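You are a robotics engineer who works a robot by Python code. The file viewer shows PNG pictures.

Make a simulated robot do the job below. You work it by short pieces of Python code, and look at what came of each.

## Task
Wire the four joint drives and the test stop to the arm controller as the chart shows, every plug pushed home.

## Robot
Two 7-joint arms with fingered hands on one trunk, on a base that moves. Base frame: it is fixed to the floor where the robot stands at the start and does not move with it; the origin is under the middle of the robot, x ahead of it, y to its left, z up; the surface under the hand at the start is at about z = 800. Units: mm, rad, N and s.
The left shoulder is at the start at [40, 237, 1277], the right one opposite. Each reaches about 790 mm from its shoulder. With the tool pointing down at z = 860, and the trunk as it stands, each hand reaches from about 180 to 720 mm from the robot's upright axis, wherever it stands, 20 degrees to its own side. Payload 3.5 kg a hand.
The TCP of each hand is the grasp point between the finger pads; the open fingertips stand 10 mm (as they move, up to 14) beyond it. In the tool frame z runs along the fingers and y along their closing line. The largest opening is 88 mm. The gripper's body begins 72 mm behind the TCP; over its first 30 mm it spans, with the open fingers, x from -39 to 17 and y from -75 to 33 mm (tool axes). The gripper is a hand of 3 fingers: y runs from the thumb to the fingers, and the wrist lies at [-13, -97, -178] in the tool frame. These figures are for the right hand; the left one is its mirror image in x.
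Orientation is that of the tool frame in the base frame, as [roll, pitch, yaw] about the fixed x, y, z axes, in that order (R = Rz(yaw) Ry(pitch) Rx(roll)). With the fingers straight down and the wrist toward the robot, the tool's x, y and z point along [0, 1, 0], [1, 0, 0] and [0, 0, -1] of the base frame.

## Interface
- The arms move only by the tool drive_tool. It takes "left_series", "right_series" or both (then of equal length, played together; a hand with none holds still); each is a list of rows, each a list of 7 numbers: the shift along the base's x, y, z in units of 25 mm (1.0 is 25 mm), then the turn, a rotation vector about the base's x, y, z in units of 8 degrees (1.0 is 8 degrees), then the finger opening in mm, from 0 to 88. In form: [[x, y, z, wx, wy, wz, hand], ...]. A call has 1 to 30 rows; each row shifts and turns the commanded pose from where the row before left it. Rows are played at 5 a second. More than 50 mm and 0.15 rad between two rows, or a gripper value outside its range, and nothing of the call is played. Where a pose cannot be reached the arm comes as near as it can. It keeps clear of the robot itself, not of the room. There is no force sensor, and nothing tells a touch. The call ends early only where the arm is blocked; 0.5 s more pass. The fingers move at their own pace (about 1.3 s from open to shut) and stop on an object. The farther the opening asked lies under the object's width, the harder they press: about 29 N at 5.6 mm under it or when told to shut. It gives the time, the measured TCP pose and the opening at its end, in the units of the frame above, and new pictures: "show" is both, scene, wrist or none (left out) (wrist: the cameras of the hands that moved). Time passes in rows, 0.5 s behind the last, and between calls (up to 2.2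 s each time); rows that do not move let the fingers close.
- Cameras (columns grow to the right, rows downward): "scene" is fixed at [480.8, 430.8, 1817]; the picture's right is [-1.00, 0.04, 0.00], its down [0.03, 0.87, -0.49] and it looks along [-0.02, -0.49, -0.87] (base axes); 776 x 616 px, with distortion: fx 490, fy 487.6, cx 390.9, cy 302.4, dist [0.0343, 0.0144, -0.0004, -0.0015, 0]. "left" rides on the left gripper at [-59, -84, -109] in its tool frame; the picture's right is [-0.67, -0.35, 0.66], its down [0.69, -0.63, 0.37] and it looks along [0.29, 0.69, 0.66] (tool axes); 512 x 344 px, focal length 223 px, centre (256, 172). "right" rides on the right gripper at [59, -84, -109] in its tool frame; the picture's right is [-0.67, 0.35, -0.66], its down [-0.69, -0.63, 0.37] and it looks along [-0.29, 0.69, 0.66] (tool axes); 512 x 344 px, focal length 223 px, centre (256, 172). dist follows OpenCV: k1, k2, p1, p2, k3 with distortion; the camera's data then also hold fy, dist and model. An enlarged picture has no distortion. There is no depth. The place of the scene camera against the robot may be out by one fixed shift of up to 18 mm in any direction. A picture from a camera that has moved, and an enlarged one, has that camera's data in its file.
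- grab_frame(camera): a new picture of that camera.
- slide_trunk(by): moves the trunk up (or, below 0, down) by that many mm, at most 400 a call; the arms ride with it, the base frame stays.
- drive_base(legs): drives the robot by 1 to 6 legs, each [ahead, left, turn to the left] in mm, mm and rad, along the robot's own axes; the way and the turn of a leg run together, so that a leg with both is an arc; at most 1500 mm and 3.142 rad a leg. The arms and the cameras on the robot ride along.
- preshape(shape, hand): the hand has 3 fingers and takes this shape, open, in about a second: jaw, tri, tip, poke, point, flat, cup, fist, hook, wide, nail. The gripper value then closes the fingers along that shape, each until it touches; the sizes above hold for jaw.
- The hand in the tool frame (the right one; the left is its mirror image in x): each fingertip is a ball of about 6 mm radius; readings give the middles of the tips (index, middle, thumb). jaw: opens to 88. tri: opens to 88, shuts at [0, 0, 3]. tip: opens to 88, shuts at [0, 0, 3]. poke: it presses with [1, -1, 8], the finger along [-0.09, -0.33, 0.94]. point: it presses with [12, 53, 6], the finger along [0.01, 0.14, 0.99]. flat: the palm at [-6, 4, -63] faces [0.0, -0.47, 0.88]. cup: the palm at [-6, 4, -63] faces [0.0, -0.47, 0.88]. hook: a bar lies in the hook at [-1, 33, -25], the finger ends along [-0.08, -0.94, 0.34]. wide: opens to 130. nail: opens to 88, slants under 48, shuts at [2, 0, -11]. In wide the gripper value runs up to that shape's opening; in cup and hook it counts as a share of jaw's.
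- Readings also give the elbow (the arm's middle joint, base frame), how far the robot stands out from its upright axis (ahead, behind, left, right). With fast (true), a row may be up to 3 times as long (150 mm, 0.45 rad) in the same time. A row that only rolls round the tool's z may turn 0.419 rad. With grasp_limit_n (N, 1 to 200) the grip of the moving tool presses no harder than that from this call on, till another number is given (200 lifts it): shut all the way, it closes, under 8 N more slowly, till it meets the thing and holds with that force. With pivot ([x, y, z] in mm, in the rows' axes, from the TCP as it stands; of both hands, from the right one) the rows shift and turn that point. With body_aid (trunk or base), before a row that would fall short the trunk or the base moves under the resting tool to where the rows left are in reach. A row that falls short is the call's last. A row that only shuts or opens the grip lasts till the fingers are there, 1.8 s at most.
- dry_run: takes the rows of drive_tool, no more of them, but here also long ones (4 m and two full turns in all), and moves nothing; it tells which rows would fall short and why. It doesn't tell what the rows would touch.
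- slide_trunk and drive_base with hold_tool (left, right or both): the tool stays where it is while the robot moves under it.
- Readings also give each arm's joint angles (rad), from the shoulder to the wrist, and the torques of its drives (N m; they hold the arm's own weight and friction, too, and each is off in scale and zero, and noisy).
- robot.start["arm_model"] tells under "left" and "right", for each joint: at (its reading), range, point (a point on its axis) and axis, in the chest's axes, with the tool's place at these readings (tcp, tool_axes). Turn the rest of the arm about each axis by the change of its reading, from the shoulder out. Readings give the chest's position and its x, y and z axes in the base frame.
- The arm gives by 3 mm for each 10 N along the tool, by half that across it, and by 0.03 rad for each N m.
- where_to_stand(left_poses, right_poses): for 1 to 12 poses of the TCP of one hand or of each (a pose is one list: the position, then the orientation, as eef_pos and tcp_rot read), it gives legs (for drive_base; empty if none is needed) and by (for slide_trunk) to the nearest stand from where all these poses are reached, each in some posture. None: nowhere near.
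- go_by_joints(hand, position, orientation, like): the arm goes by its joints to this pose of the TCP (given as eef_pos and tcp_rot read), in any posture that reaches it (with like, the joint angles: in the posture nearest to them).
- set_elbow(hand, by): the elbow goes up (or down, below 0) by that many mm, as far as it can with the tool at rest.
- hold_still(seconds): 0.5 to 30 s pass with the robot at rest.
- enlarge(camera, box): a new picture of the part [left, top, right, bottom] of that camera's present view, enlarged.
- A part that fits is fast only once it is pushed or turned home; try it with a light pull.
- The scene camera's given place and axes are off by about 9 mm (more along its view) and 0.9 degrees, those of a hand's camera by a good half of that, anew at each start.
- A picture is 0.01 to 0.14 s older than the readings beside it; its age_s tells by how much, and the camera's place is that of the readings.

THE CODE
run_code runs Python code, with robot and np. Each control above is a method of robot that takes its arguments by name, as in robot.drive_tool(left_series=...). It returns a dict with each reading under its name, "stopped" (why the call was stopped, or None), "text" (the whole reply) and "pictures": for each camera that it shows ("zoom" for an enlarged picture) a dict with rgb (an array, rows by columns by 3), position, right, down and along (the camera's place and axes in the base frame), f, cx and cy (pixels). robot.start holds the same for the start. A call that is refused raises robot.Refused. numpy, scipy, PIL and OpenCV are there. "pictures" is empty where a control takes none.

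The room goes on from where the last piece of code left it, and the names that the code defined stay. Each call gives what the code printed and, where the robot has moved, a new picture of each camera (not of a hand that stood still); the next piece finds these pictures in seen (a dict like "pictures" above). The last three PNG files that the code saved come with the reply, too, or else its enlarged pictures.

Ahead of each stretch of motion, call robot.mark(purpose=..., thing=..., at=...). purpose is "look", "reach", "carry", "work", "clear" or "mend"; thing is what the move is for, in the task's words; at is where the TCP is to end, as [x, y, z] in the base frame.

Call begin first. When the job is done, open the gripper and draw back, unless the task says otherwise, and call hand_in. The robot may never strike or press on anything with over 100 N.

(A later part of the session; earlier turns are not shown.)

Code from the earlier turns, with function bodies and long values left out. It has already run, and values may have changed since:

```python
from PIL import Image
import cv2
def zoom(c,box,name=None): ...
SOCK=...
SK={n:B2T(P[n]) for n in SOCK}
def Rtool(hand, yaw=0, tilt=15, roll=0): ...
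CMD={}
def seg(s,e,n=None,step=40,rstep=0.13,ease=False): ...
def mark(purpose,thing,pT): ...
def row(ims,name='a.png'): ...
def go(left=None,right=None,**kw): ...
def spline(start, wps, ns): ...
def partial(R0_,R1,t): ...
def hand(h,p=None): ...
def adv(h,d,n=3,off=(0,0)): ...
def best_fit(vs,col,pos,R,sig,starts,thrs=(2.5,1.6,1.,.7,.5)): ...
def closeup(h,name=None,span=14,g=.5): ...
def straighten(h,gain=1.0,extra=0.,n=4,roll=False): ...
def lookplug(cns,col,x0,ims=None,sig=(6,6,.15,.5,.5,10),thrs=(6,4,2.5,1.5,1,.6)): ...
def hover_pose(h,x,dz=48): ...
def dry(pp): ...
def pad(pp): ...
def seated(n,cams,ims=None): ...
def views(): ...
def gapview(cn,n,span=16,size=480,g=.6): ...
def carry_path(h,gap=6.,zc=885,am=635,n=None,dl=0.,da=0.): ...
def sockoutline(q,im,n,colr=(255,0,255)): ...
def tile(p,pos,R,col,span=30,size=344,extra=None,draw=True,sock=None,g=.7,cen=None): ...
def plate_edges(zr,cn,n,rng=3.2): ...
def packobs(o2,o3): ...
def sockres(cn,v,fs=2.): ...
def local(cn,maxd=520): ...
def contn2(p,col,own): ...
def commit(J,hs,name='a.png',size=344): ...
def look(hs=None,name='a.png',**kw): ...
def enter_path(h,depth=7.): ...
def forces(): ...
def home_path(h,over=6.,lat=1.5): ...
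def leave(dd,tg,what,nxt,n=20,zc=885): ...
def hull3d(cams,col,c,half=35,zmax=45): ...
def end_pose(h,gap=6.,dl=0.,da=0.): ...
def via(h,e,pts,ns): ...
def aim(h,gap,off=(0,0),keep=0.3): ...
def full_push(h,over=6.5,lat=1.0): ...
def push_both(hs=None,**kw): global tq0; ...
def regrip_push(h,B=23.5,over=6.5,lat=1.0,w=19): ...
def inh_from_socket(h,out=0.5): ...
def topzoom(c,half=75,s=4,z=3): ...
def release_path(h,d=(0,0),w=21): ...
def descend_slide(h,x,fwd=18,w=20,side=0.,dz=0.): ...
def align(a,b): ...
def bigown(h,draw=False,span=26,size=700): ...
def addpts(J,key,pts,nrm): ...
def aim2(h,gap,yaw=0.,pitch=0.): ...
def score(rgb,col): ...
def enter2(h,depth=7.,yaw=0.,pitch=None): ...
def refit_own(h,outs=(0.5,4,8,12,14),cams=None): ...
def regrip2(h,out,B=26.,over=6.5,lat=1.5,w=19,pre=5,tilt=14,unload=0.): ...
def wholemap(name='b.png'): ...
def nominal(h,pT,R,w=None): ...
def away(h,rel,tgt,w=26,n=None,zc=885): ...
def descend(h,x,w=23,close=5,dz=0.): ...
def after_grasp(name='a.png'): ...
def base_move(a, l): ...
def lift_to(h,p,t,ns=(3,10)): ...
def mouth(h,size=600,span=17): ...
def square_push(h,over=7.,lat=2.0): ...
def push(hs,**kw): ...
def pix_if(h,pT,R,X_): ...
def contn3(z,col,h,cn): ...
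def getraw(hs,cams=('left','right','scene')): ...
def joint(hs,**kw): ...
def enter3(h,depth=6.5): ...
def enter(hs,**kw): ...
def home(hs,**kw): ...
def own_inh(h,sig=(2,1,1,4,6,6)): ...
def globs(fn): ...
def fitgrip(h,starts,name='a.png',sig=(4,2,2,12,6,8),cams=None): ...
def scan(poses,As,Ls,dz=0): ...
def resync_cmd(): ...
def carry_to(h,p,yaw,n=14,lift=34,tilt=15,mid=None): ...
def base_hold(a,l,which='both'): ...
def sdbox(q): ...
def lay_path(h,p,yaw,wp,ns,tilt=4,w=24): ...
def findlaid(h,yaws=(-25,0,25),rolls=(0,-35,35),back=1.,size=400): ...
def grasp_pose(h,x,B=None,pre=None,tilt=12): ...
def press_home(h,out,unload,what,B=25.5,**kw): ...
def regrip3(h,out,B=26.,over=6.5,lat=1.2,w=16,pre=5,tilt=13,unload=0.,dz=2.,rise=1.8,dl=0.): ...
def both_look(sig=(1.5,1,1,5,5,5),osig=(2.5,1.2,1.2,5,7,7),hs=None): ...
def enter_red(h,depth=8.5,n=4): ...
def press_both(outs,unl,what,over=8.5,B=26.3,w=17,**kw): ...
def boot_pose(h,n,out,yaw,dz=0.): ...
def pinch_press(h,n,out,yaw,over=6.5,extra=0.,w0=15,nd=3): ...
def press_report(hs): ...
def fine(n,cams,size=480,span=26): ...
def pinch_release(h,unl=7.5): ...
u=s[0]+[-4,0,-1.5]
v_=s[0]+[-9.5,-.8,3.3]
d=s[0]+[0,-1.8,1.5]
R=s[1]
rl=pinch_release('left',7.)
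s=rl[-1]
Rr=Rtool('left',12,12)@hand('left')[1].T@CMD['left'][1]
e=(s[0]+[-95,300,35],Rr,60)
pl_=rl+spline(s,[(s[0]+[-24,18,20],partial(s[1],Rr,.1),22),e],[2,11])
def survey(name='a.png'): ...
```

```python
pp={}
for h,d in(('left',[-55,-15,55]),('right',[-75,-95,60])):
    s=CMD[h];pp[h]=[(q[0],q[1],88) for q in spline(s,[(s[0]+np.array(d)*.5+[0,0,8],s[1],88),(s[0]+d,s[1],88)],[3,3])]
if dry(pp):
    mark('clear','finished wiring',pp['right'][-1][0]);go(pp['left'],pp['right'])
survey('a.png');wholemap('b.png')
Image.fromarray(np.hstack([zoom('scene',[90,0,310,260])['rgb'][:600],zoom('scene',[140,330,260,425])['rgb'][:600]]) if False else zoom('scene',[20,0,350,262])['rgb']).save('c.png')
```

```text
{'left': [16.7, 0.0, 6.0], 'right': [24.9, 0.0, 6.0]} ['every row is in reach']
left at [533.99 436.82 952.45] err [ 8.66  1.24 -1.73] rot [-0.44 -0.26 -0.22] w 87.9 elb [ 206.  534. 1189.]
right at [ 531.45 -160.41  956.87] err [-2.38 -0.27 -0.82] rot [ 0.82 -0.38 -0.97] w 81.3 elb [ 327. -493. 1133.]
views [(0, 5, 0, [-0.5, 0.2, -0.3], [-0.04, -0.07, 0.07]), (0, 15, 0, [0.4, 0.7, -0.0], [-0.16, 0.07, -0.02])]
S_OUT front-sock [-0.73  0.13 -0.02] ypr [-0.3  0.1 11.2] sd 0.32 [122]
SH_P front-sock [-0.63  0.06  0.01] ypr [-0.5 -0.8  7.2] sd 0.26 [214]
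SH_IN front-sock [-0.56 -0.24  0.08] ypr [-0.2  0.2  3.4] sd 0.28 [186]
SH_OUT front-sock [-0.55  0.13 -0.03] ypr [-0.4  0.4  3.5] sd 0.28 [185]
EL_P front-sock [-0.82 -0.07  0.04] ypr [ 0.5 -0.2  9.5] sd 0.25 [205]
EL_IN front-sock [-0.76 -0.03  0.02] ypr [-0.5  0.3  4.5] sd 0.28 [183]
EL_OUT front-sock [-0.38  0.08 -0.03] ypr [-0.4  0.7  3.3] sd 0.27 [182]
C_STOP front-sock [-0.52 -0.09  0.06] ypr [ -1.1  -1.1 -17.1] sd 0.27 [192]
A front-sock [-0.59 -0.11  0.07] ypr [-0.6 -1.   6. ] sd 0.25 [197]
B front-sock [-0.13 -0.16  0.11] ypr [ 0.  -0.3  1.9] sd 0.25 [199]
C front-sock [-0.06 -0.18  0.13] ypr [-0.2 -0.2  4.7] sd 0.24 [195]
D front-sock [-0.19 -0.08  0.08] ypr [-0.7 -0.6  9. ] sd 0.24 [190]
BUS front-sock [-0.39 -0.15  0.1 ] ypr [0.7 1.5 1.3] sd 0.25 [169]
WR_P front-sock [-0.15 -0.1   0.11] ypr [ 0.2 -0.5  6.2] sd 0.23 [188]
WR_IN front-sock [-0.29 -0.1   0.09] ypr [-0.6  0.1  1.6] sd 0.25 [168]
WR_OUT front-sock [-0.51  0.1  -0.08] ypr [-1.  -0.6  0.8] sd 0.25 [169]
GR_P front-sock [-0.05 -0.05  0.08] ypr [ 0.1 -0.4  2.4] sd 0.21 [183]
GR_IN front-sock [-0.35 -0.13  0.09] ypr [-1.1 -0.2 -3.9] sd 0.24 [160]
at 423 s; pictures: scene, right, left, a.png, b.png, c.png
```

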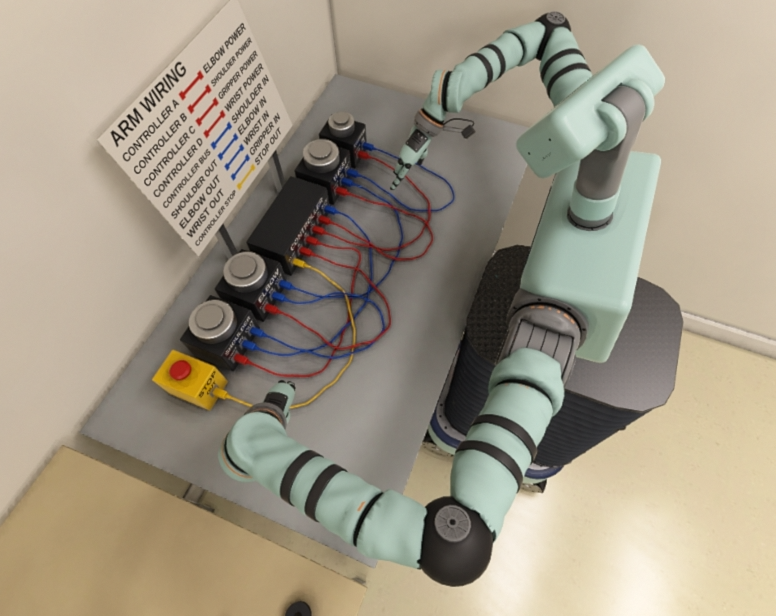

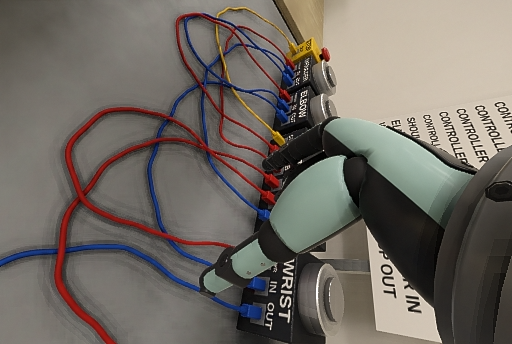

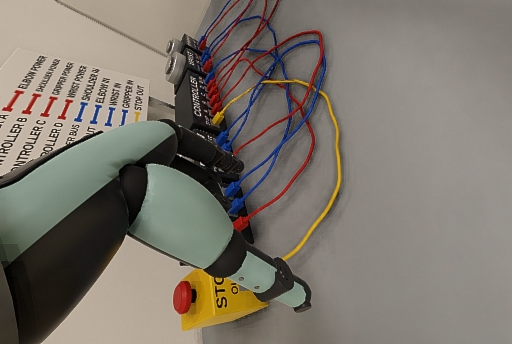

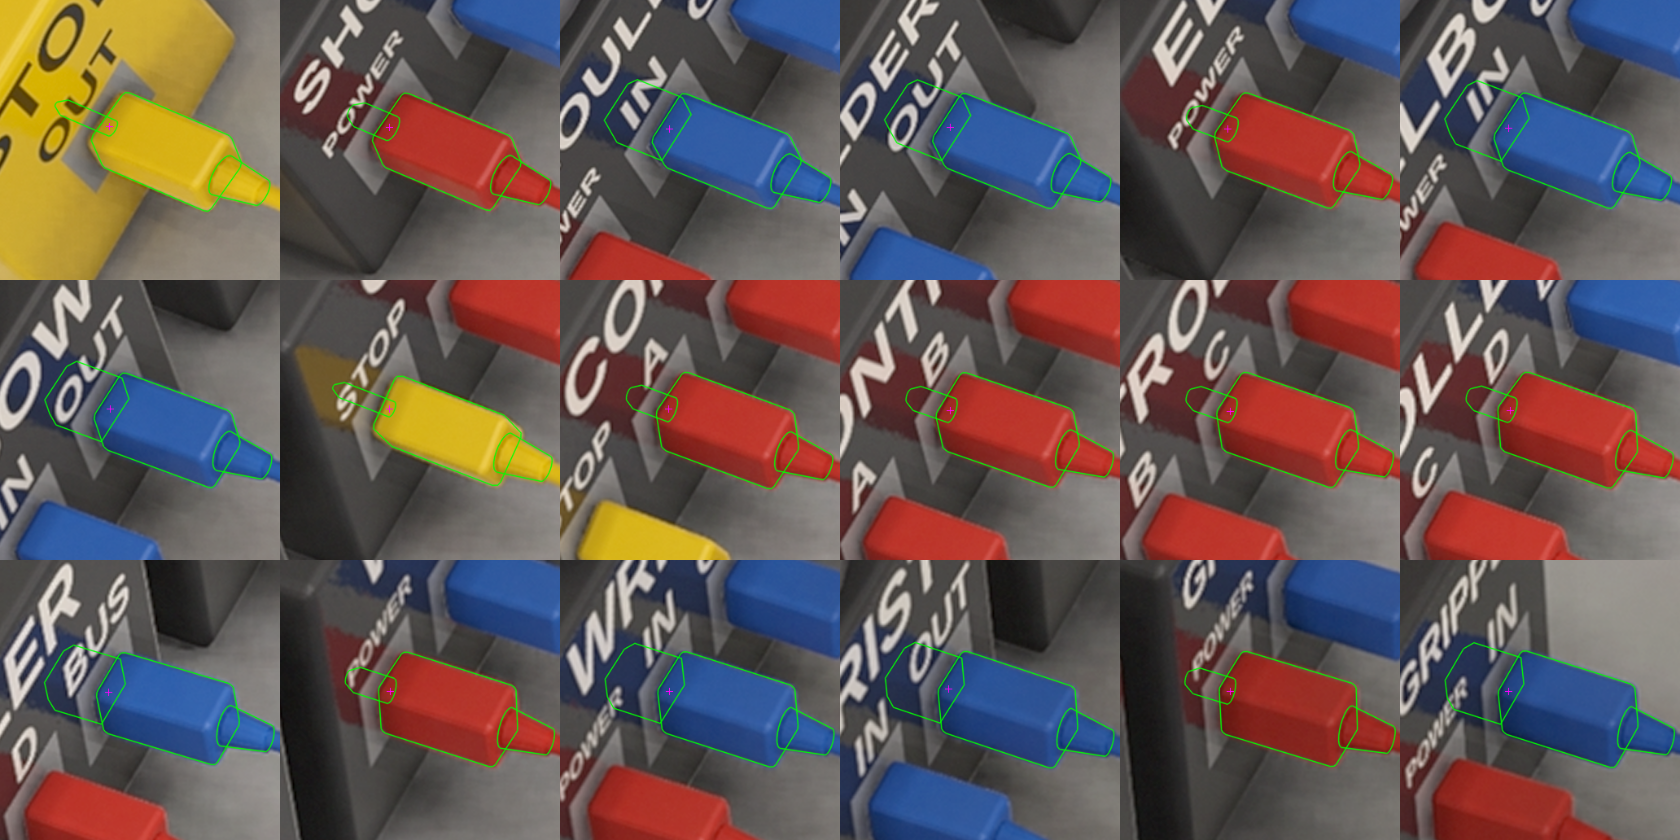

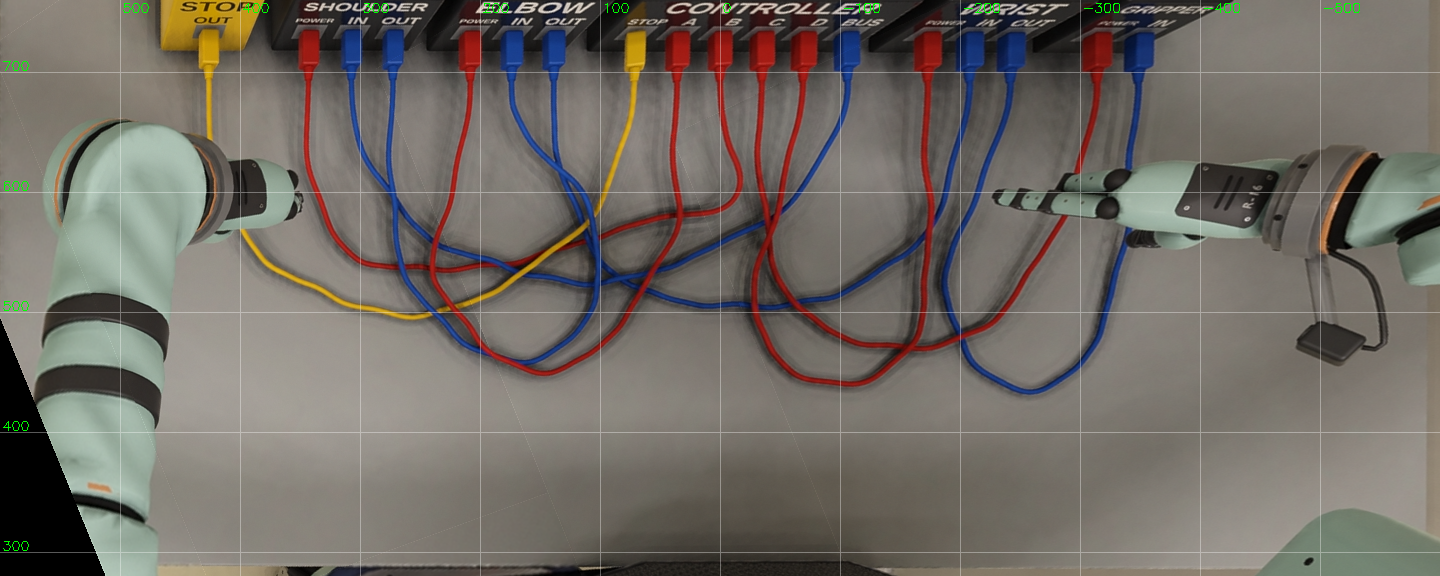

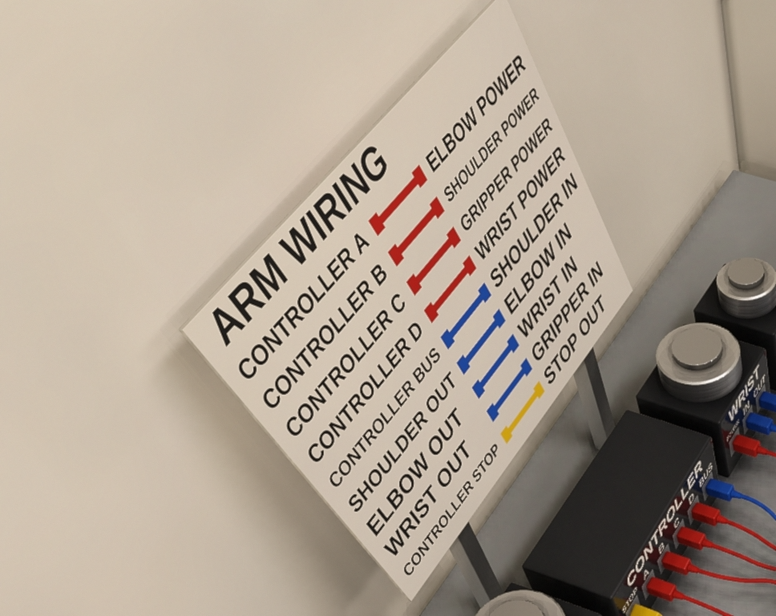

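Request:
hand_in()

```text
Handed in.
```

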